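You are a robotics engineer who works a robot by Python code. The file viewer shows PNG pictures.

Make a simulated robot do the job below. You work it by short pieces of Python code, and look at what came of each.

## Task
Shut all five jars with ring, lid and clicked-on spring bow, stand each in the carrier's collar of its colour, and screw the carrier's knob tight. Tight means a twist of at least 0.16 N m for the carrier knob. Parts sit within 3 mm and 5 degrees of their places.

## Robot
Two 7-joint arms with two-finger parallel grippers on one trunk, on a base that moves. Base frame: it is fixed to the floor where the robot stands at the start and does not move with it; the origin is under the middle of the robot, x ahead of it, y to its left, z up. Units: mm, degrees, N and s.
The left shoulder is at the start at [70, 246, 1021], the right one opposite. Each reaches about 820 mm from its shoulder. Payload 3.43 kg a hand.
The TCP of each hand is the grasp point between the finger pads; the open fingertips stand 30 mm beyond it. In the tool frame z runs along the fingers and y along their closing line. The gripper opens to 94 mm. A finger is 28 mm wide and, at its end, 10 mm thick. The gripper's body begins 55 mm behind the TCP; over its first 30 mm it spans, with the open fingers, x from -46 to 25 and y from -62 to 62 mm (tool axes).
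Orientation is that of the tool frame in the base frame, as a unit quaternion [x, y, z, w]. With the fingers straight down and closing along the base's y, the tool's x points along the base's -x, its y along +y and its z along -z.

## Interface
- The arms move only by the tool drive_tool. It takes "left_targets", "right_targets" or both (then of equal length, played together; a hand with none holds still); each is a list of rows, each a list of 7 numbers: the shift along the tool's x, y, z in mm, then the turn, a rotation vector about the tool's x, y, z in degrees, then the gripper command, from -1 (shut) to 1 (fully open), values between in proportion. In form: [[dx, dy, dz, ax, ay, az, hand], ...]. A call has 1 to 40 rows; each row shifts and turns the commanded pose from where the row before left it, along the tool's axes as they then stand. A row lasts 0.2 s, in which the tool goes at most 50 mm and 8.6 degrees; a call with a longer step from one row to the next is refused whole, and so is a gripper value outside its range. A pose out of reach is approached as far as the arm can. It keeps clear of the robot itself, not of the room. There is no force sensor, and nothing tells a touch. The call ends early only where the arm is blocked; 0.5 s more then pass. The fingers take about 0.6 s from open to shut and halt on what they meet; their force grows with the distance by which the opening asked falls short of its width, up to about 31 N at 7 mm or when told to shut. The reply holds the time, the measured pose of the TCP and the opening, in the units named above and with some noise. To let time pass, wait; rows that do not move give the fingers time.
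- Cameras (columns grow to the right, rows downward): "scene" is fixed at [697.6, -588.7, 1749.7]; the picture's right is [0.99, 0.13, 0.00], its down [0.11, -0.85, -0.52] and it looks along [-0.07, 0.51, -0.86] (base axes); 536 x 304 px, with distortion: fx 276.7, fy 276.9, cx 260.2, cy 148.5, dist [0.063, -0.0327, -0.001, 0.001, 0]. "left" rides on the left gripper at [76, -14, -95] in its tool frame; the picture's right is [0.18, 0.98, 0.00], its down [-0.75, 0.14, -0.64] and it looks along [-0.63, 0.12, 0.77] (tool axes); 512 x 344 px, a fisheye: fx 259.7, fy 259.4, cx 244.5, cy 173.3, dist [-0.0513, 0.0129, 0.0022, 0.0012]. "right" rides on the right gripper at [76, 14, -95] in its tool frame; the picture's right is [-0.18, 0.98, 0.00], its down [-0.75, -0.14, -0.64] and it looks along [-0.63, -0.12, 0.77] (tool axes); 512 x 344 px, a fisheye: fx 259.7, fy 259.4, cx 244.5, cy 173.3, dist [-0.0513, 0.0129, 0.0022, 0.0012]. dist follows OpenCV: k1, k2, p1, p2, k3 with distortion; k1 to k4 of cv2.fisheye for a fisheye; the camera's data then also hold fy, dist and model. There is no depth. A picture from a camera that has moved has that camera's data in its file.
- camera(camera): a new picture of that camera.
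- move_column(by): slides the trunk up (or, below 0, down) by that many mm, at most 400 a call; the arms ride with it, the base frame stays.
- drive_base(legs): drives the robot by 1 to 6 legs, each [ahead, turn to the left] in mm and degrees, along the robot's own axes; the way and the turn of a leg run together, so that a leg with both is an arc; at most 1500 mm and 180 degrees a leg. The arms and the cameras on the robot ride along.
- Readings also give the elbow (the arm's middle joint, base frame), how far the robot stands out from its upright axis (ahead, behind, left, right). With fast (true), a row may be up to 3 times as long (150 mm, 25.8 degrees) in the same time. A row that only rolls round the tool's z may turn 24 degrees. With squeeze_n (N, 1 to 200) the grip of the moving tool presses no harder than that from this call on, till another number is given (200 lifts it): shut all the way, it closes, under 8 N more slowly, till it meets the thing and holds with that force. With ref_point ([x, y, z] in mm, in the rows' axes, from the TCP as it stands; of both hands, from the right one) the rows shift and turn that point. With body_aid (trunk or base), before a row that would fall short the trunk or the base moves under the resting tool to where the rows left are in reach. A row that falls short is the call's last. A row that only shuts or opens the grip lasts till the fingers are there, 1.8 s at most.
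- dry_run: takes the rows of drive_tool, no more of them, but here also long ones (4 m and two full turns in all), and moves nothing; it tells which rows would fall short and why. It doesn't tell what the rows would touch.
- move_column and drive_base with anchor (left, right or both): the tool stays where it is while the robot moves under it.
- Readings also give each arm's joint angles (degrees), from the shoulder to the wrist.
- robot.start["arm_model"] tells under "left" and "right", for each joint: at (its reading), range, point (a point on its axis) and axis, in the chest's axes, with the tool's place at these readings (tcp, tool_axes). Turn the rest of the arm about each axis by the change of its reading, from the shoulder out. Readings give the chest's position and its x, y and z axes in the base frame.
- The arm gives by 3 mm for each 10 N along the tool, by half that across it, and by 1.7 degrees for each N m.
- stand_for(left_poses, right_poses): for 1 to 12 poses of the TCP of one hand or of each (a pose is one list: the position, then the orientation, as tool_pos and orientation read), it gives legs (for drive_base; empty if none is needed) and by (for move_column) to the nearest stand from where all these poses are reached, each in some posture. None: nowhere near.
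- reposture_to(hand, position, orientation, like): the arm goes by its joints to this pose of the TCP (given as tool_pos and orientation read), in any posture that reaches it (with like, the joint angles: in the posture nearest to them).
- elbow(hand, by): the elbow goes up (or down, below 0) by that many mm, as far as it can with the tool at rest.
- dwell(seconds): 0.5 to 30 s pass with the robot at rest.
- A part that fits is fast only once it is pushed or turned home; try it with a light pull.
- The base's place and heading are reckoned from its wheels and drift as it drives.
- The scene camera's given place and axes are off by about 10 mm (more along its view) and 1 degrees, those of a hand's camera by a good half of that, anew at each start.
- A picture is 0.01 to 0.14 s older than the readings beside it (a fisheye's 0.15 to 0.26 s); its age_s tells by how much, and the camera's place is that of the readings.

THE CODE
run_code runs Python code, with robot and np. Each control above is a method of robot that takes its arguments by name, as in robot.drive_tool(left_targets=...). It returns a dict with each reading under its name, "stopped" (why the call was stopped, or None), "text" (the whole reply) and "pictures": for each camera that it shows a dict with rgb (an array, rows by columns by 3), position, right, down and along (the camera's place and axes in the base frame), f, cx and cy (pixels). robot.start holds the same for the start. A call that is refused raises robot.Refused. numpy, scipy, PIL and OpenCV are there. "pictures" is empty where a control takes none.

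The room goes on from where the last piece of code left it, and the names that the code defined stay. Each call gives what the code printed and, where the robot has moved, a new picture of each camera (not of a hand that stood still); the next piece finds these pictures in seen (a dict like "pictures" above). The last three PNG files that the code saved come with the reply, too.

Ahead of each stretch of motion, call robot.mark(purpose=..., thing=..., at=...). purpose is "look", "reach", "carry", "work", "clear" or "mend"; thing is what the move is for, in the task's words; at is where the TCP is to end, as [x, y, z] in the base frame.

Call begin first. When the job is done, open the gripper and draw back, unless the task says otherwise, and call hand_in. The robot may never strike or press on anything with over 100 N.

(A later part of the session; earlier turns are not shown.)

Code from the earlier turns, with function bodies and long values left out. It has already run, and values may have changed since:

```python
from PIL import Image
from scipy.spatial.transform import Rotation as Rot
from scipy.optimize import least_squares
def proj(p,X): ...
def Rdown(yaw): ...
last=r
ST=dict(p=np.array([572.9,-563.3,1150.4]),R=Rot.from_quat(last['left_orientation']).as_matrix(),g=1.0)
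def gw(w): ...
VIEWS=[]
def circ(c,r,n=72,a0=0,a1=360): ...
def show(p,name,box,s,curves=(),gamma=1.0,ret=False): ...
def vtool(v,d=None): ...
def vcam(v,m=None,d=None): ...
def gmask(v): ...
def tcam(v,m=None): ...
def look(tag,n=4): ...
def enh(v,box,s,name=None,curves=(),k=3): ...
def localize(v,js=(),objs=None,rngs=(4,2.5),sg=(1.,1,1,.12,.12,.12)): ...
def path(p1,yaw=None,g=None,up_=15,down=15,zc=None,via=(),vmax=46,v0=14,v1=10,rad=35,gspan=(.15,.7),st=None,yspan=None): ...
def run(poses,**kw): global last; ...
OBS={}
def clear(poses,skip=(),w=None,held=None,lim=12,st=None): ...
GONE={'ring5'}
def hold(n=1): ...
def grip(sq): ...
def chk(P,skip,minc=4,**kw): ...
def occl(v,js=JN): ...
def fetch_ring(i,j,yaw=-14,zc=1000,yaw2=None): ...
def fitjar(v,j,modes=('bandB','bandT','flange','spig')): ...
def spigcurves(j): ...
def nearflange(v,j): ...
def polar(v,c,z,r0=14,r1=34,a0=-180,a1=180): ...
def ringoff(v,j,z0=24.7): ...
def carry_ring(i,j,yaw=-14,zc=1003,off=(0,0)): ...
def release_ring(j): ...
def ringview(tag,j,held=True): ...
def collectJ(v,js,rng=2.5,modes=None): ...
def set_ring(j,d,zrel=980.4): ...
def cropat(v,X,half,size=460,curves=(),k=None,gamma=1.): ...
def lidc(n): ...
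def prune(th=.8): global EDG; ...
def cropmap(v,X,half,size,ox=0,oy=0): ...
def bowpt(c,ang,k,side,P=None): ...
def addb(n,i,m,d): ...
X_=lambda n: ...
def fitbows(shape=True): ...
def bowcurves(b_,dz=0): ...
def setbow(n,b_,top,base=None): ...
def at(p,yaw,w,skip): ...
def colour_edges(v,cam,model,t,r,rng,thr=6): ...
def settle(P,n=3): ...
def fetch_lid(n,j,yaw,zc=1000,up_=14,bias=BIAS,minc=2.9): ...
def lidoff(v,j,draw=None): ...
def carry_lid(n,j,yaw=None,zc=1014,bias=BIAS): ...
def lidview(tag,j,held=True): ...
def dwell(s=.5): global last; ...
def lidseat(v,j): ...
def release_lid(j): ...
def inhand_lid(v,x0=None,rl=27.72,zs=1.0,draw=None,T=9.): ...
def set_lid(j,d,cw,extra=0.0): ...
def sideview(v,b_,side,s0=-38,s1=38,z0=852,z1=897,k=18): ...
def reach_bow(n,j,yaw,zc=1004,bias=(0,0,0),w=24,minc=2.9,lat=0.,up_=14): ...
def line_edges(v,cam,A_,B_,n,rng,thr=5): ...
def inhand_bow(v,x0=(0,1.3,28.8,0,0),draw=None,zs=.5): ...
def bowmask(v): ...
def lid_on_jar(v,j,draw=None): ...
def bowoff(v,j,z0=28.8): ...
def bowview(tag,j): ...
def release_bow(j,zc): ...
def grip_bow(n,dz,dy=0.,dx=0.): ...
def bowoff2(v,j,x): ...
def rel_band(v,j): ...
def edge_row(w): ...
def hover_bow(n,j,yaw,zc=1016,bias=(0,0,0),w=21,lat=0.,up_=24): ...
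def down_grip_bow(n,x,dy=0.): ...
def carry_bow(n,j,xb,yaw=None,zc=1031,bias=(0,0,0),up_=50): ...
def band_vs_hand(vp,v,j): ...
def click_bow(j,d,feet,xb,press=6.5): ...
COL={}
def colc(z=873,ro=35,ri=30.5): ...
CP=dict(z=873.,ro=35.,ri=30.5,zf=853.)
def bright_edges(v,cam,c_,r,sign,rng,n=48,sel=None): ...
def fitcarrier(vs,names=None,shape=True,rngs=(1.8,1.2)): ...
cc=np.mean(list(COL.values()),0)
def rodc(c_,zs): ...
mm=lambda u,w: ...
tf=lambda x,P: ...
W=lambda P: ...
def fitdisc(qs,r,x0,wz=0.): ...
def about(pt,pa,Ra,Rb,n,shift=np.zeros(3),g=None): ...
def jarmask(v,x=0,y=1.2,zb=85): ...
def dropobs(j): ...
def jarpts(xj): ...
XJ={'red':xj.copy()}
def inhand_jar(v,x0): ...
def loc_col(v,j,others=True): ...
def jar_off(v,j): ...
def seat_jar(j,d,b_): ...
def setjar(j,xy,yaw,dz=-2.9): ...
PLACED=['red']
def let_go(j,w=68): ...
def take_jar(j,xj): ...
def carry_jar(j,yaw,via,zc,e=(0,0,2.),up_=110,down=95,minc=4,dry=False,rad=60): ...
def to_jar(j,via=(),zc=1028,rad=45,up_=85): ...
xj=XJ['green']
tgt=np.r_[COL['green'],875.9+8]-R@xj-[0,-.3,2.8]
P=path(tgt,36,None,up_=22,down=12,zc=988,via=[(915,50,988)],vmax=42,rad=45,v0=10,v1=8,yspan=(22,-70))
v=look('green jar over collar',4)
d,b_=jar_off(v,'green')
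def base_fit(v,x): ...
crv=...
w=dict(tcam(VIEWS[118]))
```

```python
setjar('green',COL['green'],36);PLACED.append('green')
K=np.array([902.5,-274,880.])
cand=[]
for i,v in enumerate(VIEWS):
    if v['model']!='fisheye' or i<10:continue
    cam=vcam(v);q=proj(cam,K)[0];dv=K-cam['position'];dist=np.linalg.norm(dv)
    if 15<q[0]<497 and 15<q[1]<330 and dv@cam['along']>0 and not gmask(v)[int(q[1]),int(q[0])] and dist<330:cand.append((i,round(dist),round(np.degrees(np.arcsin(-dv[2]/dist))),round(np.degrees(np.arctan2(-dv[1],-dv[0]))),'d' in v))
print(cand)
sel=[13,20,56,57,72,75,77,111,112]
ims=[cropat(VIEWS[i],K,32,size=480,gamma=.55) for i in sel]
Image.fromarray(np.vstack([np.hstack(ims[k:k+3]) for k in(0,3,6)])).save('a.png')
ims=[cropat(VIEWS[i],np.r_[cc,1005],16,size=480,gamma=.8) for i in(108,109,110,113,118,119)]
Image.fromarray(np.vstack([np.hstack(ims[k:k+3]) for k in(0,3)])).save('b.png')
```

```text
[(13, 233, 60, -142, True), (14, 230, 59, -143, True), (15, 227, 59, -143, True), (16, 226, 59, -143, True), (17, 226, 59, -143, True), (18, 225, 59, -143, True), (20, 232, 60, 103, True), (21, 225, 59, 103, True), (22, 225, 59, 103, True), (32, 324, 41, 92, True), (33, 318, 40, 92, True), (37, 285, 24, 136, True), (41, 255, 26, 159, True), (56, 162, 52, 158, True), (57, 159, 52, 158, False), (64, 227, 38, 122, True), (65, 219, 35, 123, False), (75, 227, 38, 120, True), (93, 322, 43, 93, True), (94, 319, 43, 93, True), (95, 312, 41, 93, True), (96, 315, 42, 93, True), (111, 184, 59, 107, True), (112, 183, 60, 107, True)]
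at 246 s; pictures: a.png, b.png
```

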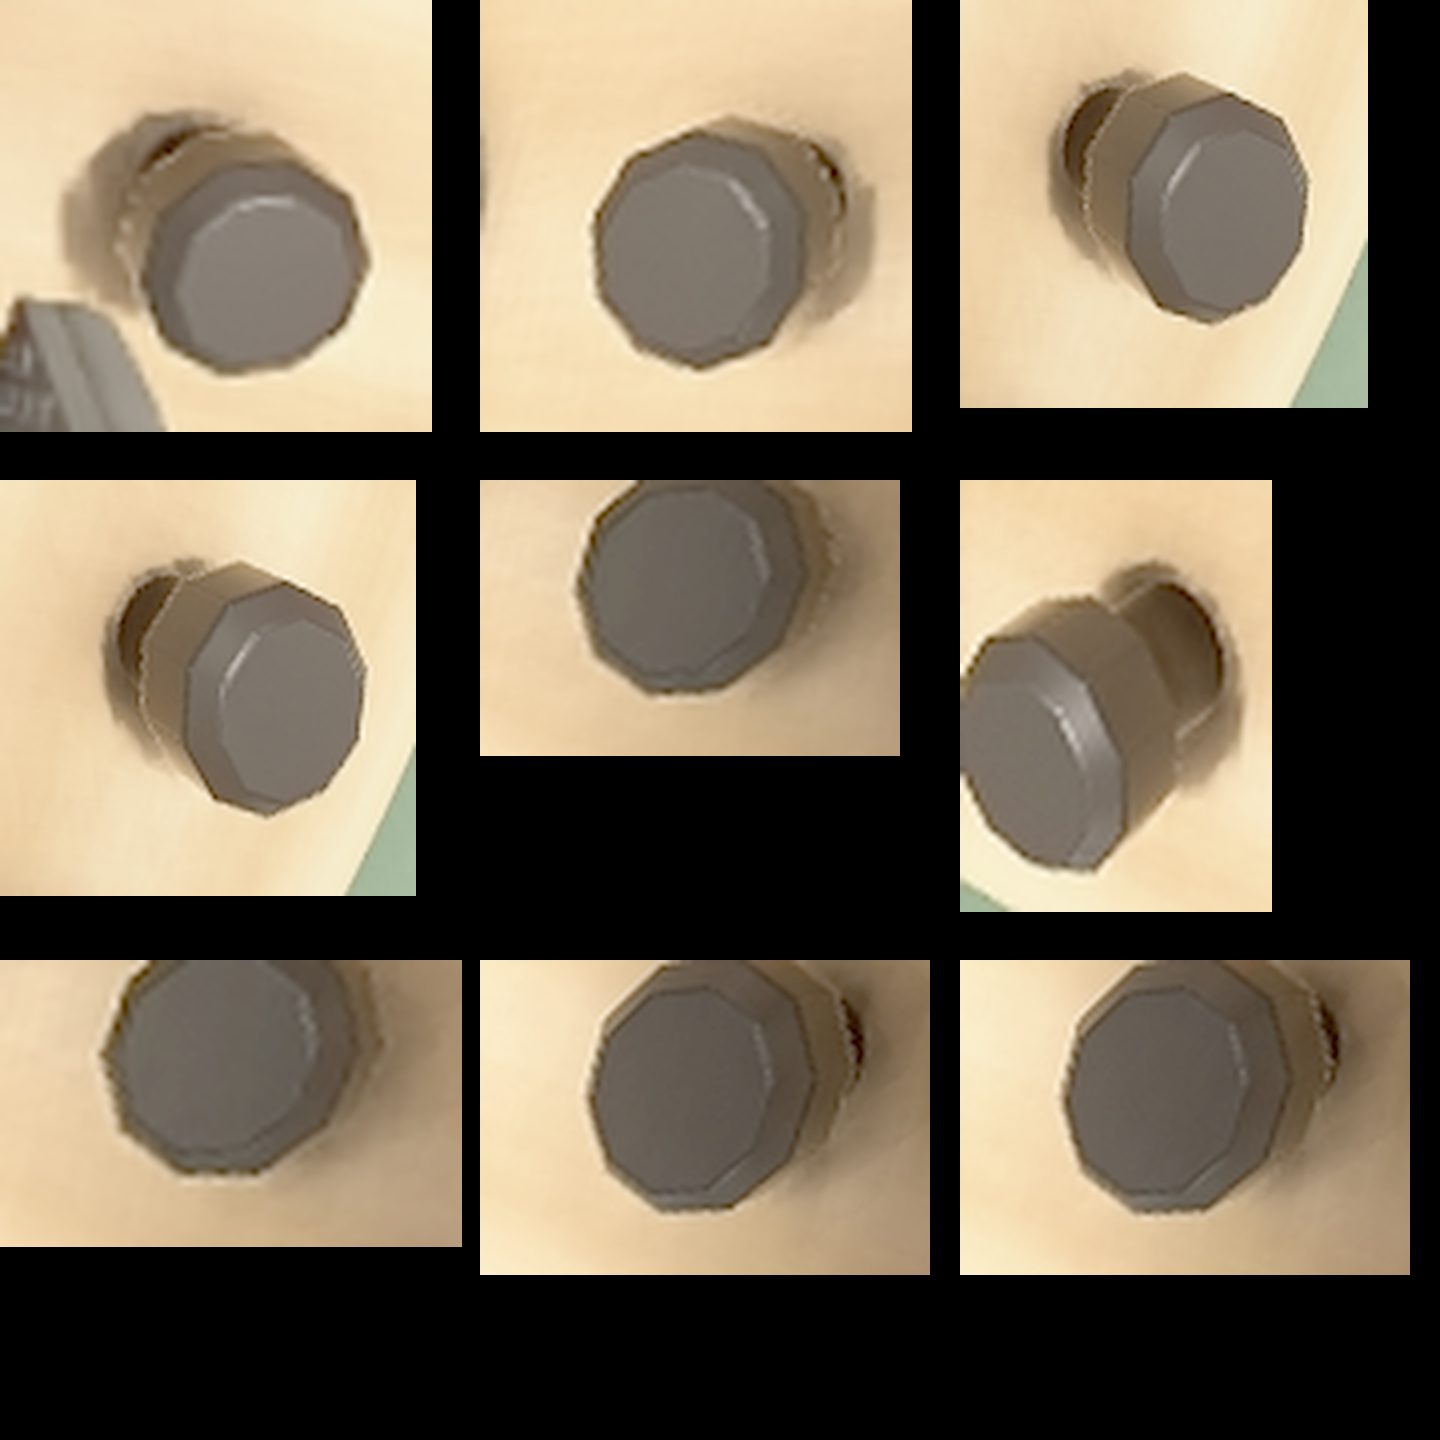

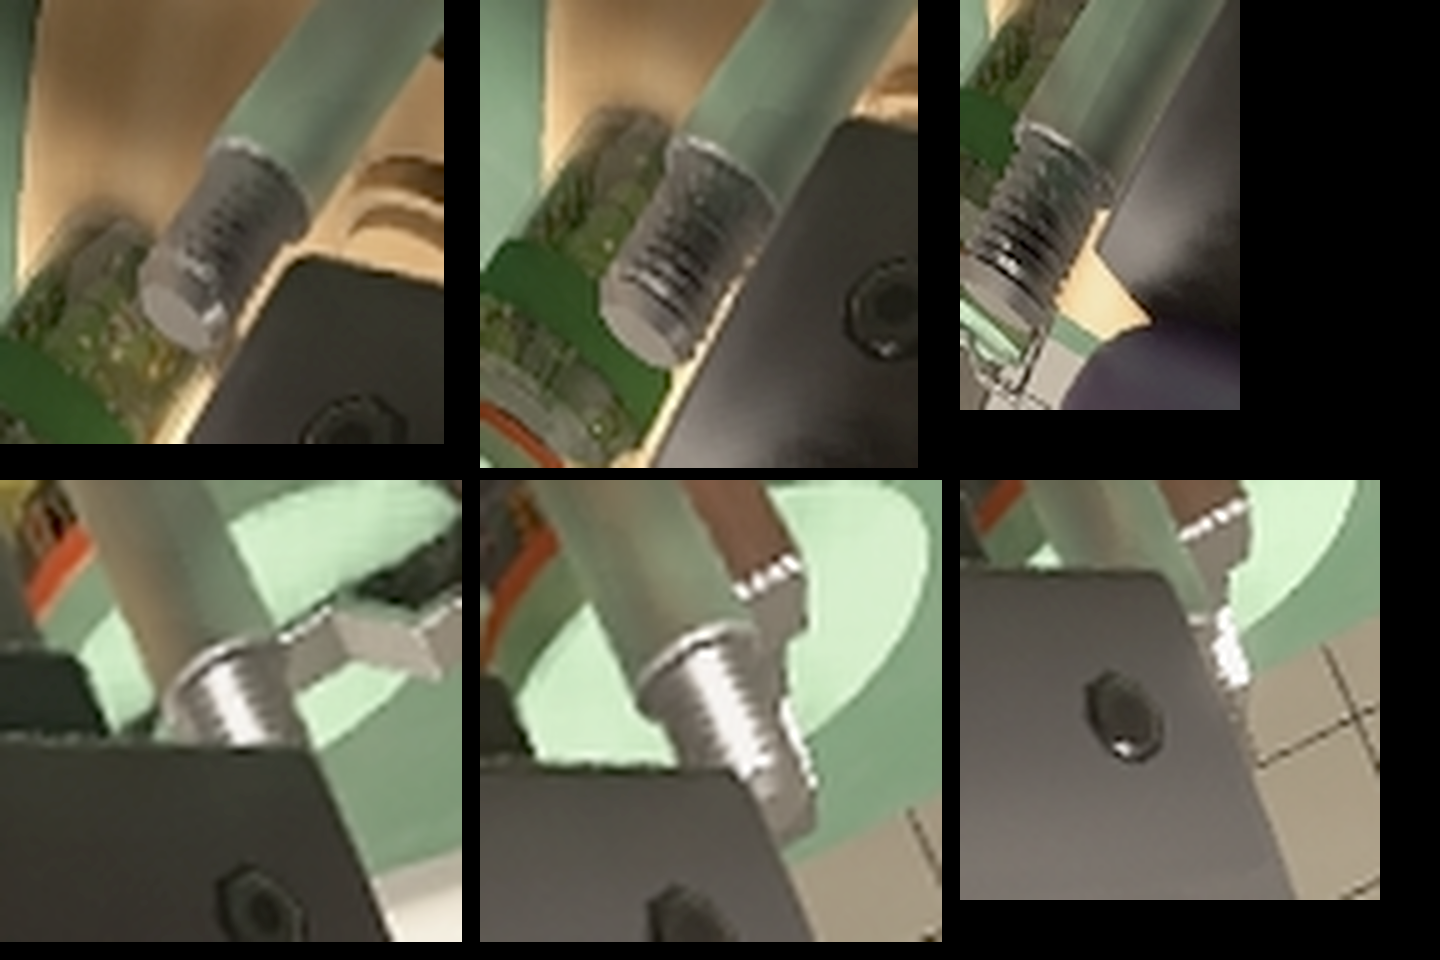

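```python
def kverts(k,r,z):
    t=np.radians(k[2]+36*np.arange(10));return np.c_[k[0]+r*np.cos(t),k[1]+r*np.sin(t),np.full(10,z)]
def kcurves(k):
    o=[]
    for r,z in((k[3],k[5]),(k[4],k[6]),(k[3],k[7])):
        V=kverts(k,r,z);o.append(np.vstack([np.linspace(V[i],V[(i+1)%10],6,endpoint=False) for i in range(10)]))
    return o+[circ([k[0],k[1],858.6],k[8],40)]
# vertices of the head's upper edge, read from the crops
def uncrop(i,pts,off):
    v=VIEWS[i];cam=vcam(v);q=proj(cam,K)[0];d=np.linalg.norm(K-cam['position']);h=int(32/d*262);b0=np.maximum([int(q[0])-h,int(q[1])-h],0);s=max(1,480//(2*h))
    return (np.array(pts,float)-off+.5)/s-.5+b0
VP={56:uncrop(56,[(1230,95),(1285,125),(1307,182),(1301,248),(1270,297),(1210,323),(1155,306),(1127,255),(1131,180),(1170,118)],(960,0)),
 20:uncrop(20,[(700,130),(765,147),(800,205),(800,280),(765,342),(700,371),(635,350),(595,285),(597,210),(637,152)],(480,0))}
def fr(k):
    o=[]
    for i,Q in VP.items():
        q=proj(vcam(VIEWS[i]),kverts(k,k[3],k[4]));o.append((q[np.argmin(np.linalg.norm(q[None]-Q[:,None],axis=2),1)]-Q).ravel())
    return np.concatenate(o)
g=min([least_squares(fr,[902.5,-274,ph,16,892],loss='soft_l1') for ph in(0,12,24)],key=lambda g:g.cost);print(g.x,np.abs(g.fun).mean())
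kn=np.r_[g.x[:4],12.5,g.x[4],g.x[4]+3.5,g.x[4]-16,10]
ims=[cropat(VIEWS[i],K+[0,0,5],30,size=480,gamma=.55,curves=kcurves(kn)) for i in(13,20,56,64,75,111)]
Image.fromarray(np.vstack([np.hstack(ims[k:k+3]) for k in(0,3)])).save('a.png')
```

```text
[ 904.95 -270.84  -11.74   17.48  890.47] 0.7145406004835042
at 246 s; pictures: a.png
```

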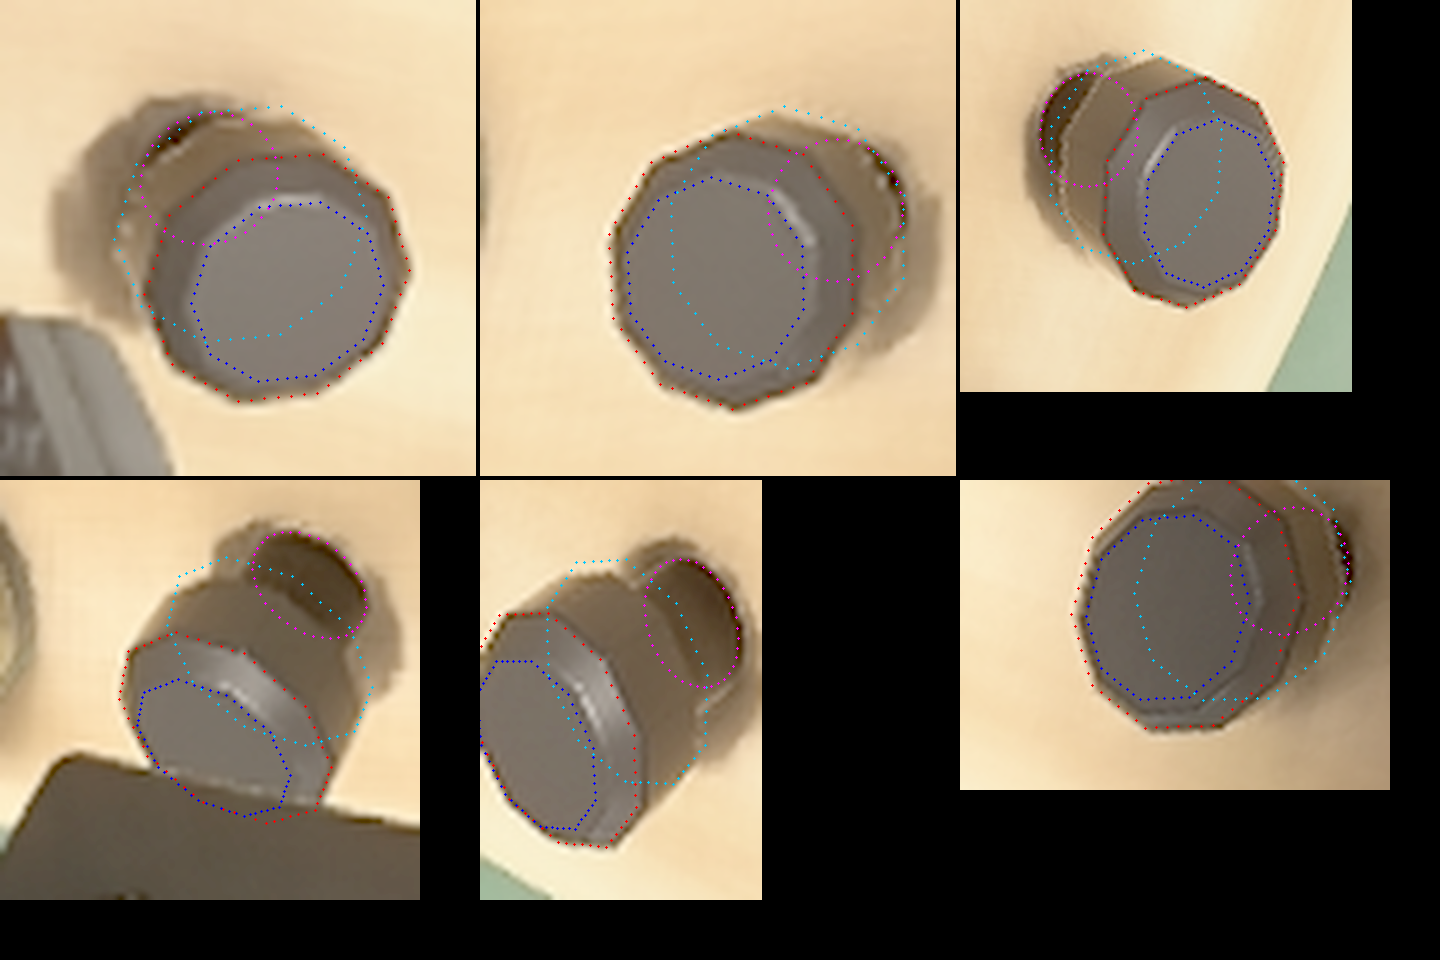

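```python
def knob_obs(v,cam,k,rng,tf=lambda P:P,gm=None,thr=3):
    gm=gmask(v) if gm is None else gm;O=[];c0=tf(np.array([[k[0],k[1],k[5]]]))[0]
    for lev,(r,z) in enumerate(((k[3],k[5]),(k[4],k[6]),(k[3],k[7]))):
        V=tf(kverts(k,r,z))
        for i in range(10):
            A_,B_=V[i],V[(i+1)%10];m=(A_+B_)/2;n=m-c0;n[2]=0;n/=np.linalg.norm(n);dv=cam['position']-m;dv[2]=0;f=n@dv/np.linalg.norm(dv)
            if lev>0 and f<.25:continue
            if lev==0 and f<-.75:continue
            qs=proj(cam,[A_,B_])
            if qs.min()<5 or qs[:,0].max()>506 or qs[:,1].max()>338:continue
            for f_,q,N in line_edges(v,cam,A_*.7+B_*.3,A_*.3+B_*.7,3,rng,thr=thr):
                if not gm[int(q[1]),int(q[0])]:O.append((lev,i,.3+.4*f_,*q,*N))
    return np.array(O).reshape(-1,7)
def knob_pts(k,O):
    V=np.array([kverts(k,r,z) for r,z in((k[3],k[5]),(k[4],k[6]),(k[3],k[7]))]);l=O[:,0].astype(int);i=O[:,1].astype(int)
    return V[l,i]*(1-O[:,2:3])+V[l,(i+1)%10]*O[:,2:3]
kn=np.array([904.95,-270.84,-11.74,17.2,13.6,890.5,893.8,876.5,10.]);vs=[13,15,20,22,56,64,75,111,112]
for rng in(2,1.5,1.2):
    E=[(vcam(VIEWS[i]),knob_obs(VIEWS[i],vcam(VIEWS[i]),kn,rng)) for i in vs]
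    def fr(x):
        k=np.r_[x[:8],10];return np.concatenate([np.sum((proj(c,knob_pts(k,O)+np.r_[x[8+2*n:10+2*n],0])-O[:,3:5])*O[:,5:7],1) for n,(c,O) in enumerate(E)]+[x[8:]*1.5])
    g=least_squares(fr,np.r_[kn[:8],np.zeros(2*len(vs))],loss='cauchy',f_scale=.4);kn[:8]=g.x[:8]
print(kn,np.median(np.abs(g.fun)),g.x[8:].reshape(-1,2).T)
ims=[cropat(VIEWS[i],K+[0,0,5],30,size=480,gamma=.55,curves=kcurves(kn)) for i in(13,20,56,64,75,111)]
Image.fromarray(np.vstack([np.hstack(ims[k:k+3]) for k in(0,3)])).save('a.png')
# stud
def scurves(s):return [circ([s[0],s[1],s[2]],5,30),circ([s[0],s[1],s[3]],3.2,24),circ([s[0],s[1],s[3]-1],4,24)]
sd=np.r_[cc,1000,1013.]
ims=[cropat(VIEWS[i],np.r_[cc,1005],16,size=480,gamma=.8,curves=scurves(sd)) for i in(108,109,110,113,118,119)]
Image.fromarray(np.vstack([np.hstack(ims[k:k+3]) for k in(0,3)])).save('b.png')
```

```text
[ 905.26 -270.76  -12.09   17.97   13.42  889.81  892.91  877.82   10.  ] 0.16559266672829345 [[-0.3  -0.16 -0.    0.03 -0.1   0.63  0.46  0.15 -0.01]
 [-0.05  0.03  0.36  0.59 -0.2  -0.95 -0.07  0.75 -0.02]]
at 246 s; pictures: a.png, b.png
```

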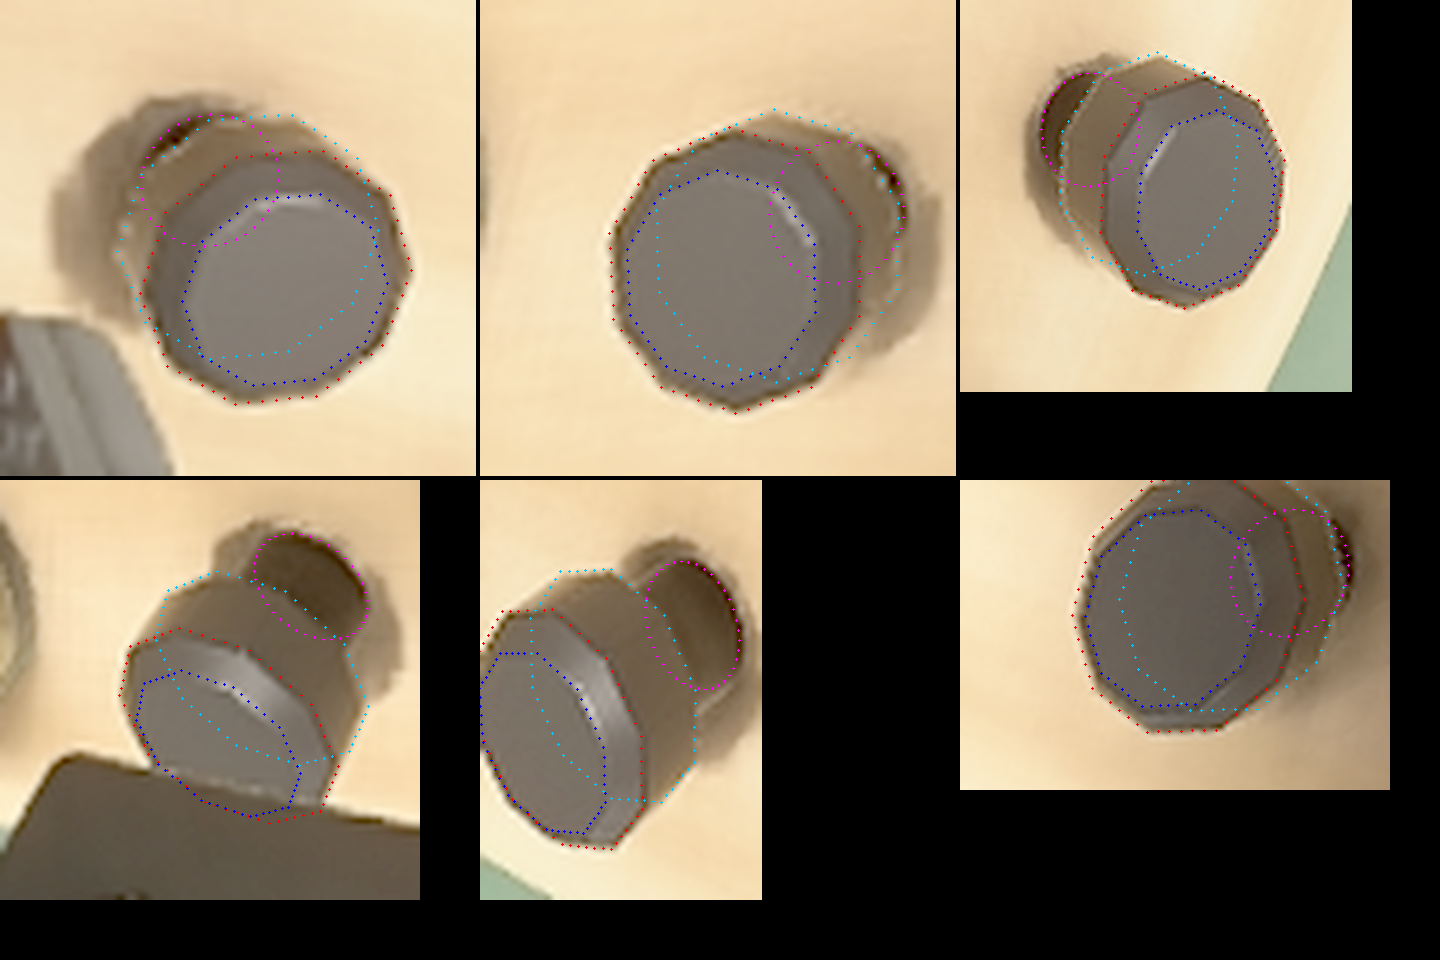

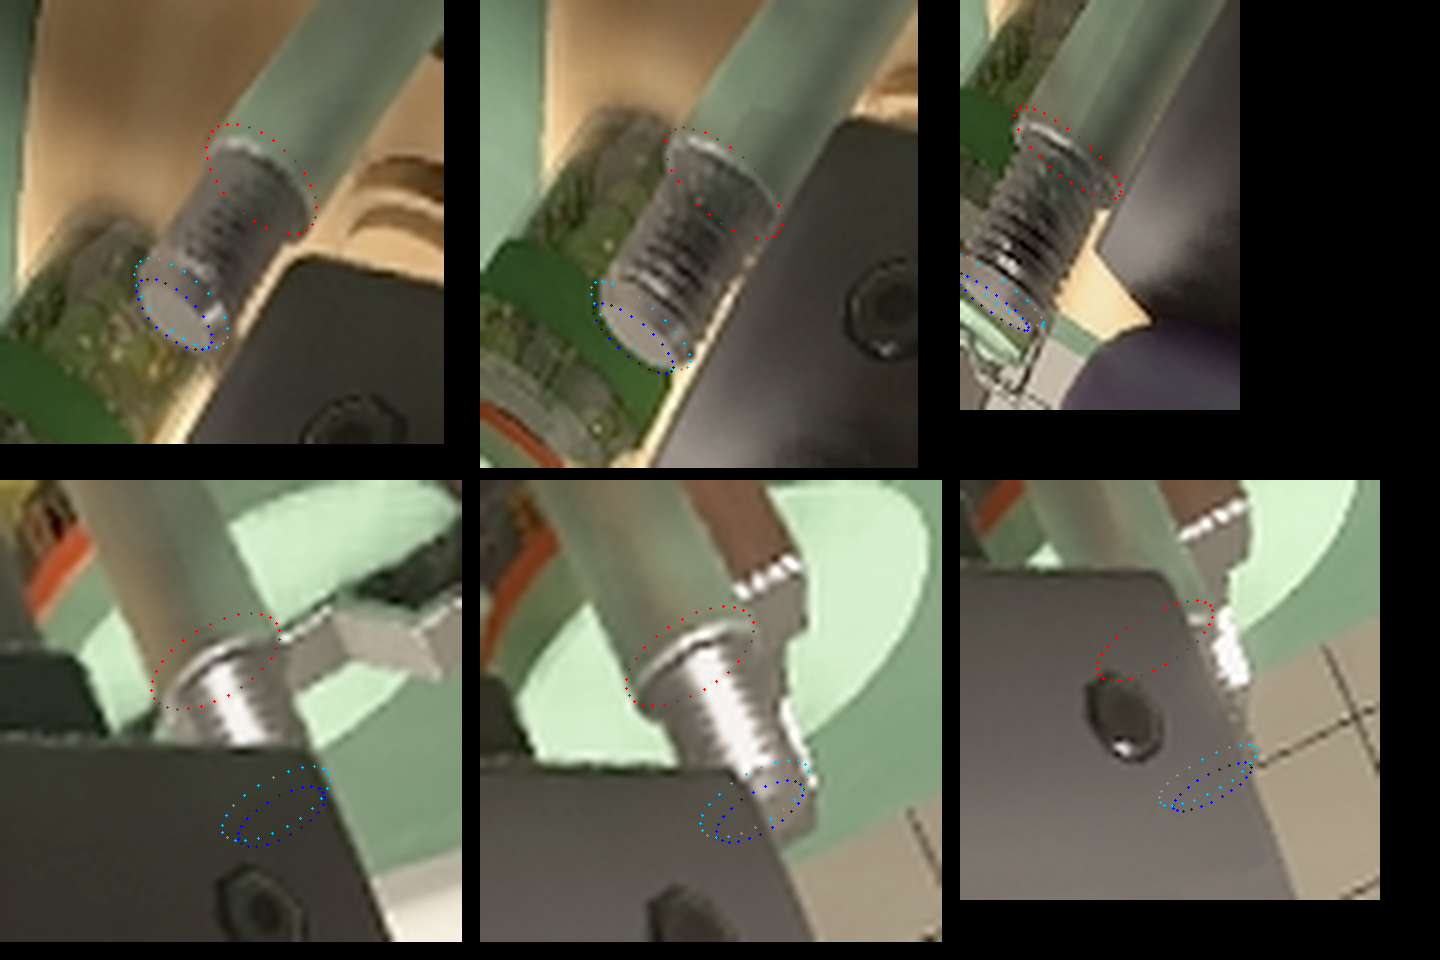

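```python
A=[];B=[];B2=[]
for i,v in enumerate(VIEWS):
    if v['model']!='fisheye' or 'd' not in v or 'rd' not in v or i<10 or 'press' in v['tag'] or 'pull' in v['tag']:continue
    tp,Rt=vtool(v);p=v['cmd'][0];u=(p[:2]-[820,-100])/200
    if p[1]>60:continue
    for a in(0,1):
        row=np.zeros(8);row[a]=1;row[2:4]=Rt[a,:2];row[4+2*a:6+2*a]=u;A.append(row);B.append(tp[a]-v['rd'][0][a]);B2.append(tp[a]-p[a])
A=np.array(A)
for b in(B,B2):
    b=np.array(b);g=least_squares(lambda x:A@x-b,np.zeros(8),loss='soft_l1',f_scale=.7);print(len(b)//2,g.x,np.std(g.fun).round(2),np.sqrt(np.diag(np.linalg.inv(A.T@A)))[2:4]*np.std(g.fun))
# reach check: knob pick at yaw 132, rod at yaw 200, then roll clockwise
def longrows(wps):
    p,R=ST['p'],ST['R'];out=[]
    for p1,y in wps:
        R1=Rdown(y);out.append([*(R.T@(np.array(p1)-p)),*np.degrees(Rot.from_matrix(R.T@R1).as_rotvec()),0]);p,R=np.array(p1,float),R1
    return out
for y0 in(190,200,210):
    wp=[((914,118,1030),36),((905,-271,1000),132),((905,-271,903),132),((905,-271,1000),132),((871,182,1085),y0),((871,182,1050),y0)]+[((871,182,1050),y) for y in np.arange(y0-30,-160,-30)]
    print(y0,robot.dry_run(left_targets=longrows(wp))['text'])
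```

```text
77 [-0.82  1.06 -0.92 -0.86 -0.35 -0.23 -0.49 -0.11] 0.57 [0.11 0.11]
77 [ 0.31  0.71 -0.77 -0.88 -0.65  0.55 -0.78 -0.12] 0.64 [0.12 0.12]
190 every row is in reach
200 every row is in reach
210 left hand would fall short: row 5, 6 (row 5: joint 7 at its end (1 is at the shoulder); short by 46.0 mm and 9.0 degrees; another posture of the arm reaches the last pose; with body_aid the robot looks for a place from which the rows are in reach)
at 246 s; pictures: scene
```

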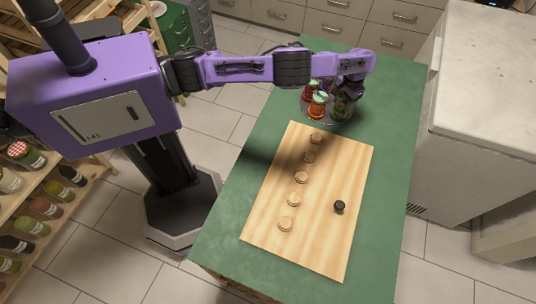

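```python
AX=np.array([.85,.87,0]);OBS['knob']=(kn[0],kn[1],17.7,893)
y=132.;R=Rdown(y);g=np.r_[kn[:2],903.5-2.8]-[-.4,.5,0]
s=dict(ST);s['g']=gw(68)
P=path(g,y,gw(50),up_=85,down=40,zc=1026,via=[(908,20,1026),(905.5,-271,985)],vmax=47,v0=16,v1=8,rad=45,gspan=(.3,.65),st=s,yspan=(85,-40));c_=clear(P,[],st=s);print(len(P),c_)
assert min(v[0] for v in c_.values())>2.5
let_go('green');chk(P,[],minc=2.5)
robot.mark(purpose="reach",thing="carrier knob",at=g.tolist());run(settle(P,3))
v=look('at knob',4);v['skip']=set(GONE);tp,Rt=localize(v,[],rngs=(5,3,2))
show(vcam(v),'a.png',(150,20,330,200),5,kcurves(kn),gamma=.6);print(Rt.T@(np.r_[kn[:2],kn[5]]-tp))
```

```text
17 {('green', 'finger'): (3.6, [914.0, 118.0, 948.0]), ('rod', 'body'): (10.3, [914.0, 118.0, 959.0]), ('knob', 'finger'): (7.3, [906.0, -271.0, 901.0])}
t 246.8 cmd [914.32 118.17 936.57] err [ 0.48 -1.17  3.73] rot [ 0.07  0.14 -0.11] w 67.5 q [119  42 -74  79  78 -72   7] cz 1192.5
rows 17 clear {('green', 'finger'): (3.6, [914.0, 118.0, 948.0]), ('rod', 'body'): (10.3, [914.0, 118.0, 959.0]), ('knob', 'finger'): (7.3, [906.0, -271.0, 901.0])} every row is in reach
t 251.0 cmd [ 905.66 -271.26  900.7 ] yaw 132.0 err [-0.06 -0.84  4.5 ] [ 0.1  -0.05 -0.05] w 50.4 q [102   4 -58  72  87 -75 147] chest [176.6, -101.6, 1192.3] fk [ 0.28 -0.69  5.04]
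view 121 at knob cam-cmd [-1.35 -0.38  4.08] [0.05 0.23 0.01] fk-cmd [ 0.28 -0.69  5.04]
loc at knob tool [ 904.91 -268.79  904.52] tool-cmd [-0.75  2.47  3.82] n 29 med 0.23
[ 1.73  1.06 14.71]
at 251 s; pictures: scene, left, a.png
```

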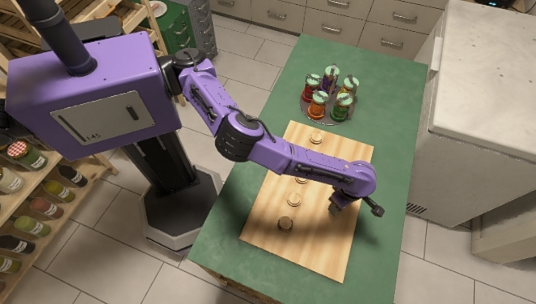

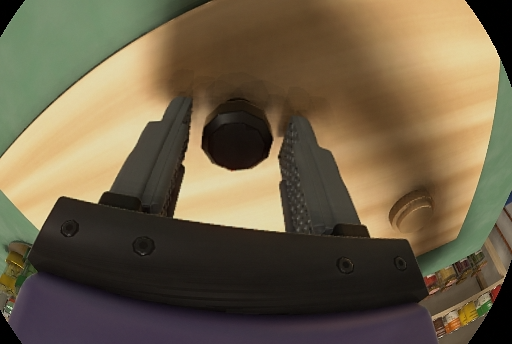

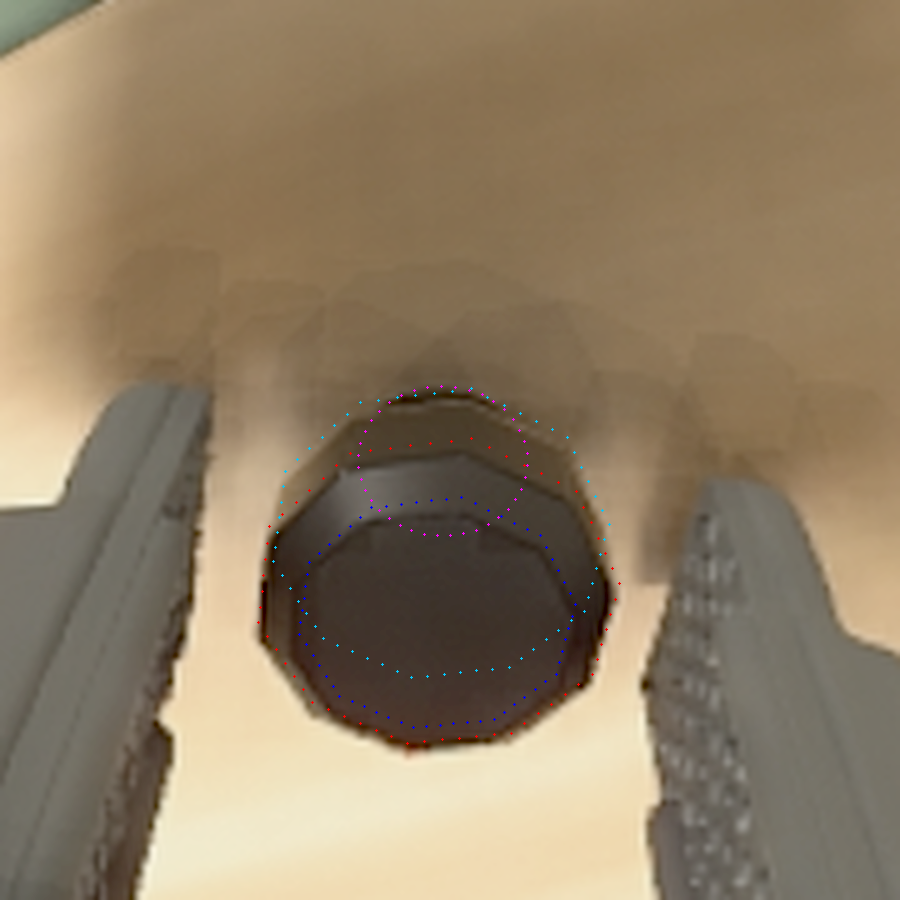

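```python
KS=dict(R=17.6,Rt=13.4,dt=3.1,db=12.,hs=31.2,rs=10.)
def kmodel(x,S=None):
    S=S or KS;Rb=Rot.from_euler('yx',x[4:6],degrees=True).as_matrix();t=np.radians(x[3]+36*np.arange(10))
    return np.array([np.c_[r*np.cos(t),r*np.sin(t),np.full(10,z)]@Rb.T+x[:3] for r,z in((S['R'],0),(S['Rt'],-S['dt']),(S['R'],S['db']))])
def kbase(x):return x[:3]+Rot.from_euler('yx',x[4:6],degrees=True).as_matrix()@[0,0,KS['hs']]
def kdraw(x):
    V=kmodel(x);return [np.vstack([np.linspace(W[i],W[(i+1)%10],6,endpoint=False) for i in range(10)]) for W in V]+[circ(kbase(x),KS['rs'],21,-70,70)]
def inhand_knob(v,x0,rngs=(3.5,2,1.3),zs=1.,shape=False,ts=1.,far=True,draw='a.png',gamma=.55):
    cam=tcam(v);x=np.array(x0,float);z0=x[2];w=dict(v);w['rgb']=255*(v['rgb']/255.)**.6
    for rng in rngs:
        V=kmodel(x);O=[]
        for lev in range(3):
            for i in range(10):
                A_,B_=V[lev,i],V[lev,(i+1)%10];f=((A_+B_)/2-x[:3])[0]/np.linalg.norm(((A_+B_)/2-x[:3])[:2])
                if lev>0 and f<.4:continue
                if lev==0 and (abs(f)<.35 and v['w']<42 or f<0 and not far):continue
                for f_,q,N in line_edges(w,cam,A_*.75+B_*.25,A_*.25+B_*.75,4,rng,thr=2.5):O.append((lev,i,.25+.5*f_,*q,*N))
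        O=np.array(O);l=O[:,0].astype(int);i=O[:,1].astype(int)
        def fr(y):
            S=dict(KS,R=y[6],Rt=y[7],dt=y[8],db=y[9]) if shape else KS;V=kmodel(y,S);P=V[l,i]*(1-O[:,2:3])+V[l,(i+1)%10]*O[:,2:3]
            return np.r_[np.sum((proj(cam,P)-O[:,3:5])*O[:,5:7],1),(y[2]-z0)/zs*.5,y[4:6]/ts*.5,(y[6:]-[KS['R'],KS['Rt'],KS['dt'],KS['db']])*[.3,.3,1,1]]
        g=least_squares(fr,np.r_[x,KS['R'],KS['Rt'],KS['dt'],KS['db']],loss='soft_l1',f_scale=.3);x=g.x[:6]
        if shape:KS.update(R=g.x[6],Rt=g.x[7],dt=g.x[8],db=g.x[9])
    print('knob in tool',x,len(O),np.median(np.abs(g.fun[:len(O)])).round(2),{k:round(float(a),2) for k,a in KS.items()} if shape else '')
    if draw:show(cam,draw,(180,70,300,190),8,kdraw(x),gamma=gamma)
    return x
v=VIEWS[121]
xk=inhand_knob(v,[.5,1,15.1,0,0,0],zs=.1,shape=True,ts=.05)
enh(v,(180,70,300,190),8,'b.png',k=2)
```

```text
knob in tool [ 0.21  1.01 15.1  -1.06  0.    0.  ] 72 0.17 {'R': 18.15, 'Rt': 13.02, 'dt': 1.9, 'db': 10.99, 'hs': 31.2, 'rs': 10.0}
at 251 s; pictures: a.png, b.png
```

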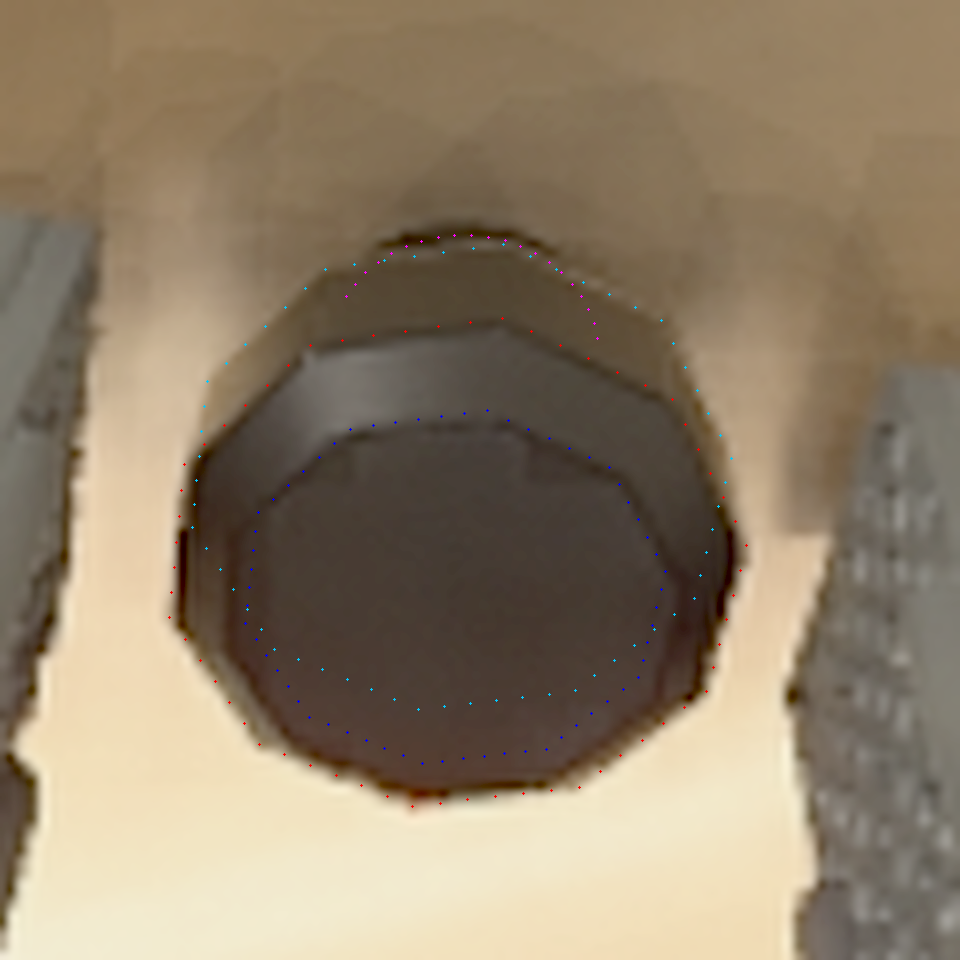

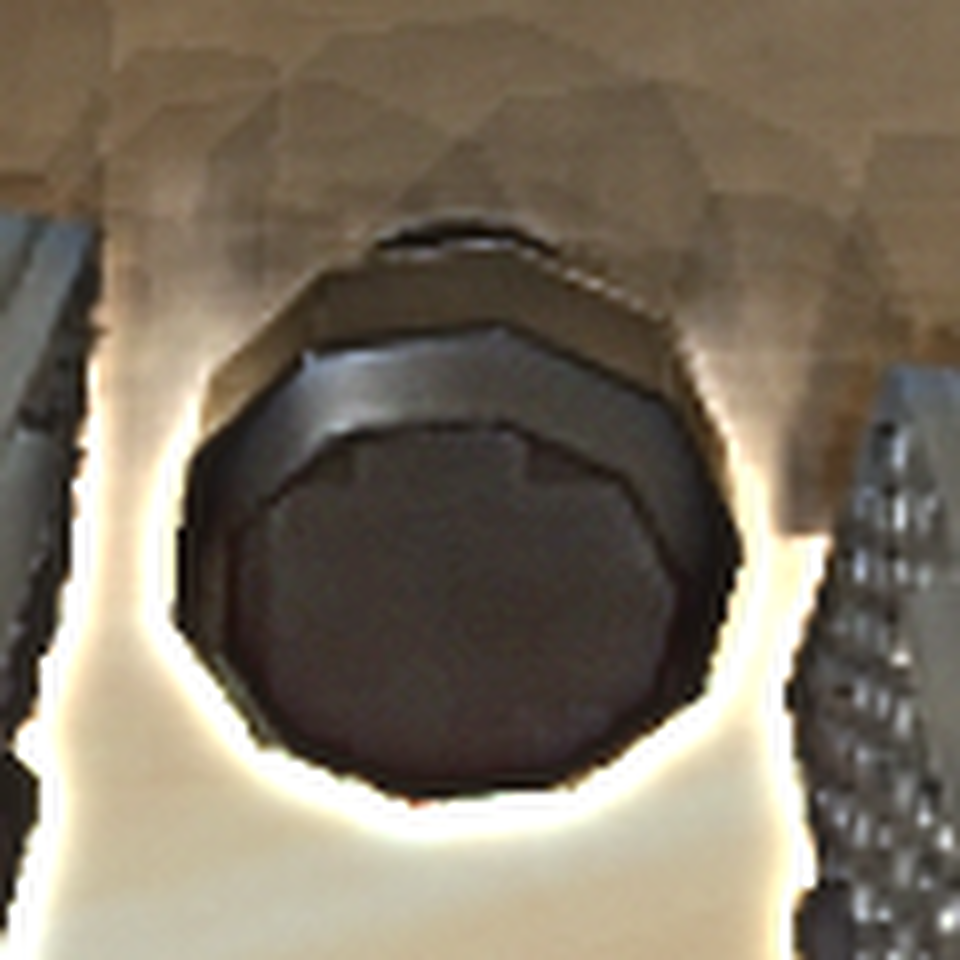

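```python
KS.update(R=17.97,Rt=13.42,dt=3.1,db=12.)
grip(13)
v=look('knob gripped',4);xk=inhand_knob(v,[.5,1.1,14.6,0,0,0],zs=.6,draw='b.png')
print(last['left_grip_width'])
```

```text
t 252.1 cmd [ 905.66 -271.26  900.7 ] yaw 132.0 err [ 0.24 -0.64  4.2 ] [ 0.1  -0.05 -0.05] w 35.3 q [102   4 -58  72  87 -75 147] chest [176.8, -101.5, 1192.3] fk [ 0.45 -0.6   4.52]
view 122 knob gripped cam-cmd [-1.06 -0.18  3.79] [0.05 0.23 0.01] fk-cmd [ 0.45 -0.6   4.52]
knob in tool [ 0.29  1.36 14.89 -1.35 -0.6  -0.26] 63 0.37 
35.3
at 252 s; pictures: scene, left, b.png
```

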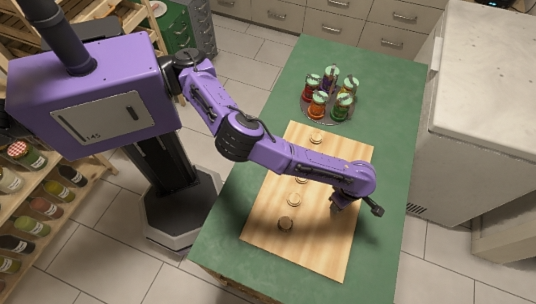

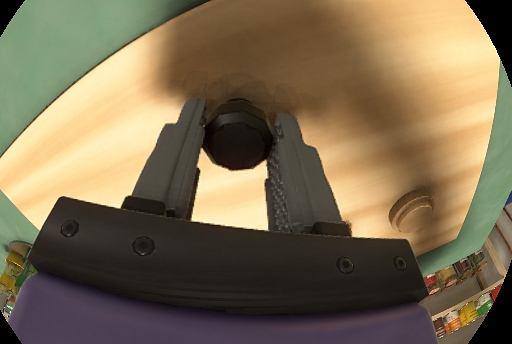

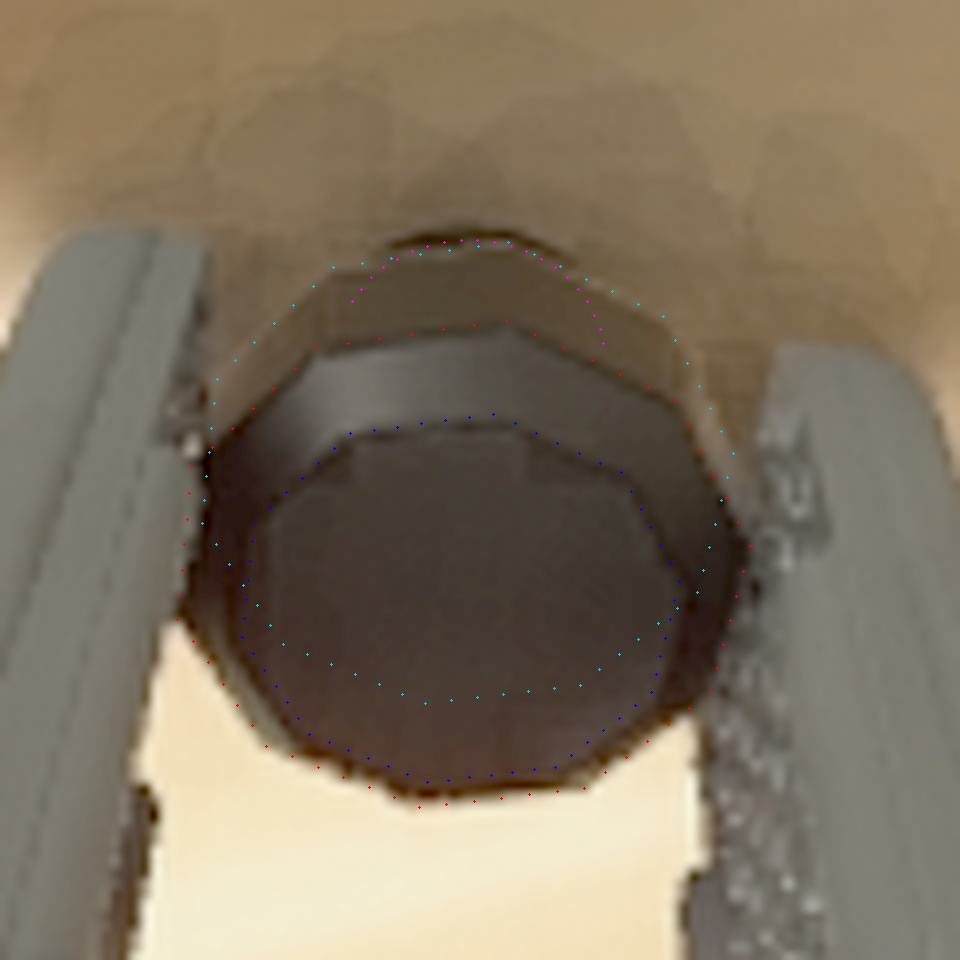

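```python
XK=np.array([.25,1.35,14.8,-1.3,0,0]);kb=kbase(XK);OBS.pop('knob',None)
KH=np.vstack([circ(XK[:3]+[0,0,z],r,16) for z,r in((0,18),(12,18),(31.2,10.5))])
y=198.;R=Rdown(y);tgt=np.r_[cc,1013+25]-R@kb+R@AX-[.3,0,3.]
P=path(tgt,y,None,up_=25,down=0,zc=935,via=[(884,20,1082)],vmax=46,rad=70,v0=12,v1=9,yspan=(120,-15));chk(P,[],w=35.3,held=KH,minc=8)
robot.mark(purpose="carry",thing="knob onto the carrier's rod",at=[tgt[0],tgt[1],tgt[2]-30]);run(settle(P,3))
v=look('knob over stud',4);xk=inhand_knob(v,XK,zs=.3,draw='b.png')
sd=np.r_[cc,1001,1013.]
show(vcam(v),'a.png',(200,50,280,130),11,scurves(sd)+[circ(np.r_[cc,z],5,16) for z in(856,900,950)],gamma=.7)
show(vcam(v),'c.png',(0,0,512,344),2.5 if False else 2,[np.vstack([circ(np.r_[COL[n],CP['z']],CP['ro']) for n in COL]),np.vstack([circ(np.r_[COL[n],958.7],27.7) for n in COL])],gamma=.75)
```

```text
rows 14 clear {} every row is in reach
t 255.6 cmd [ 871.16  182.77 1081.  ] yaw -162.0 err [ 1.24 -2.37  3.8 ] [0.34 0.05 0.06] w 35.3 q [131  38 -98  84  82 -91 167] chest [176.7, -101.4, 1191.7] fk [ 0.91 -1.46  3.88]
view 123 knob over stud cam-cmd [-2.43 -1.75  4.14] [0.53 0.14 0.07] fk-cmd [ 0.91 -1.46  3.88]
knob in tool [ 0.38  1.34 14.77  1.03 -1.11 -0.28] 63 0.23
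at 256 s; pictures: scene, left, b.png, a.png, c.png
```

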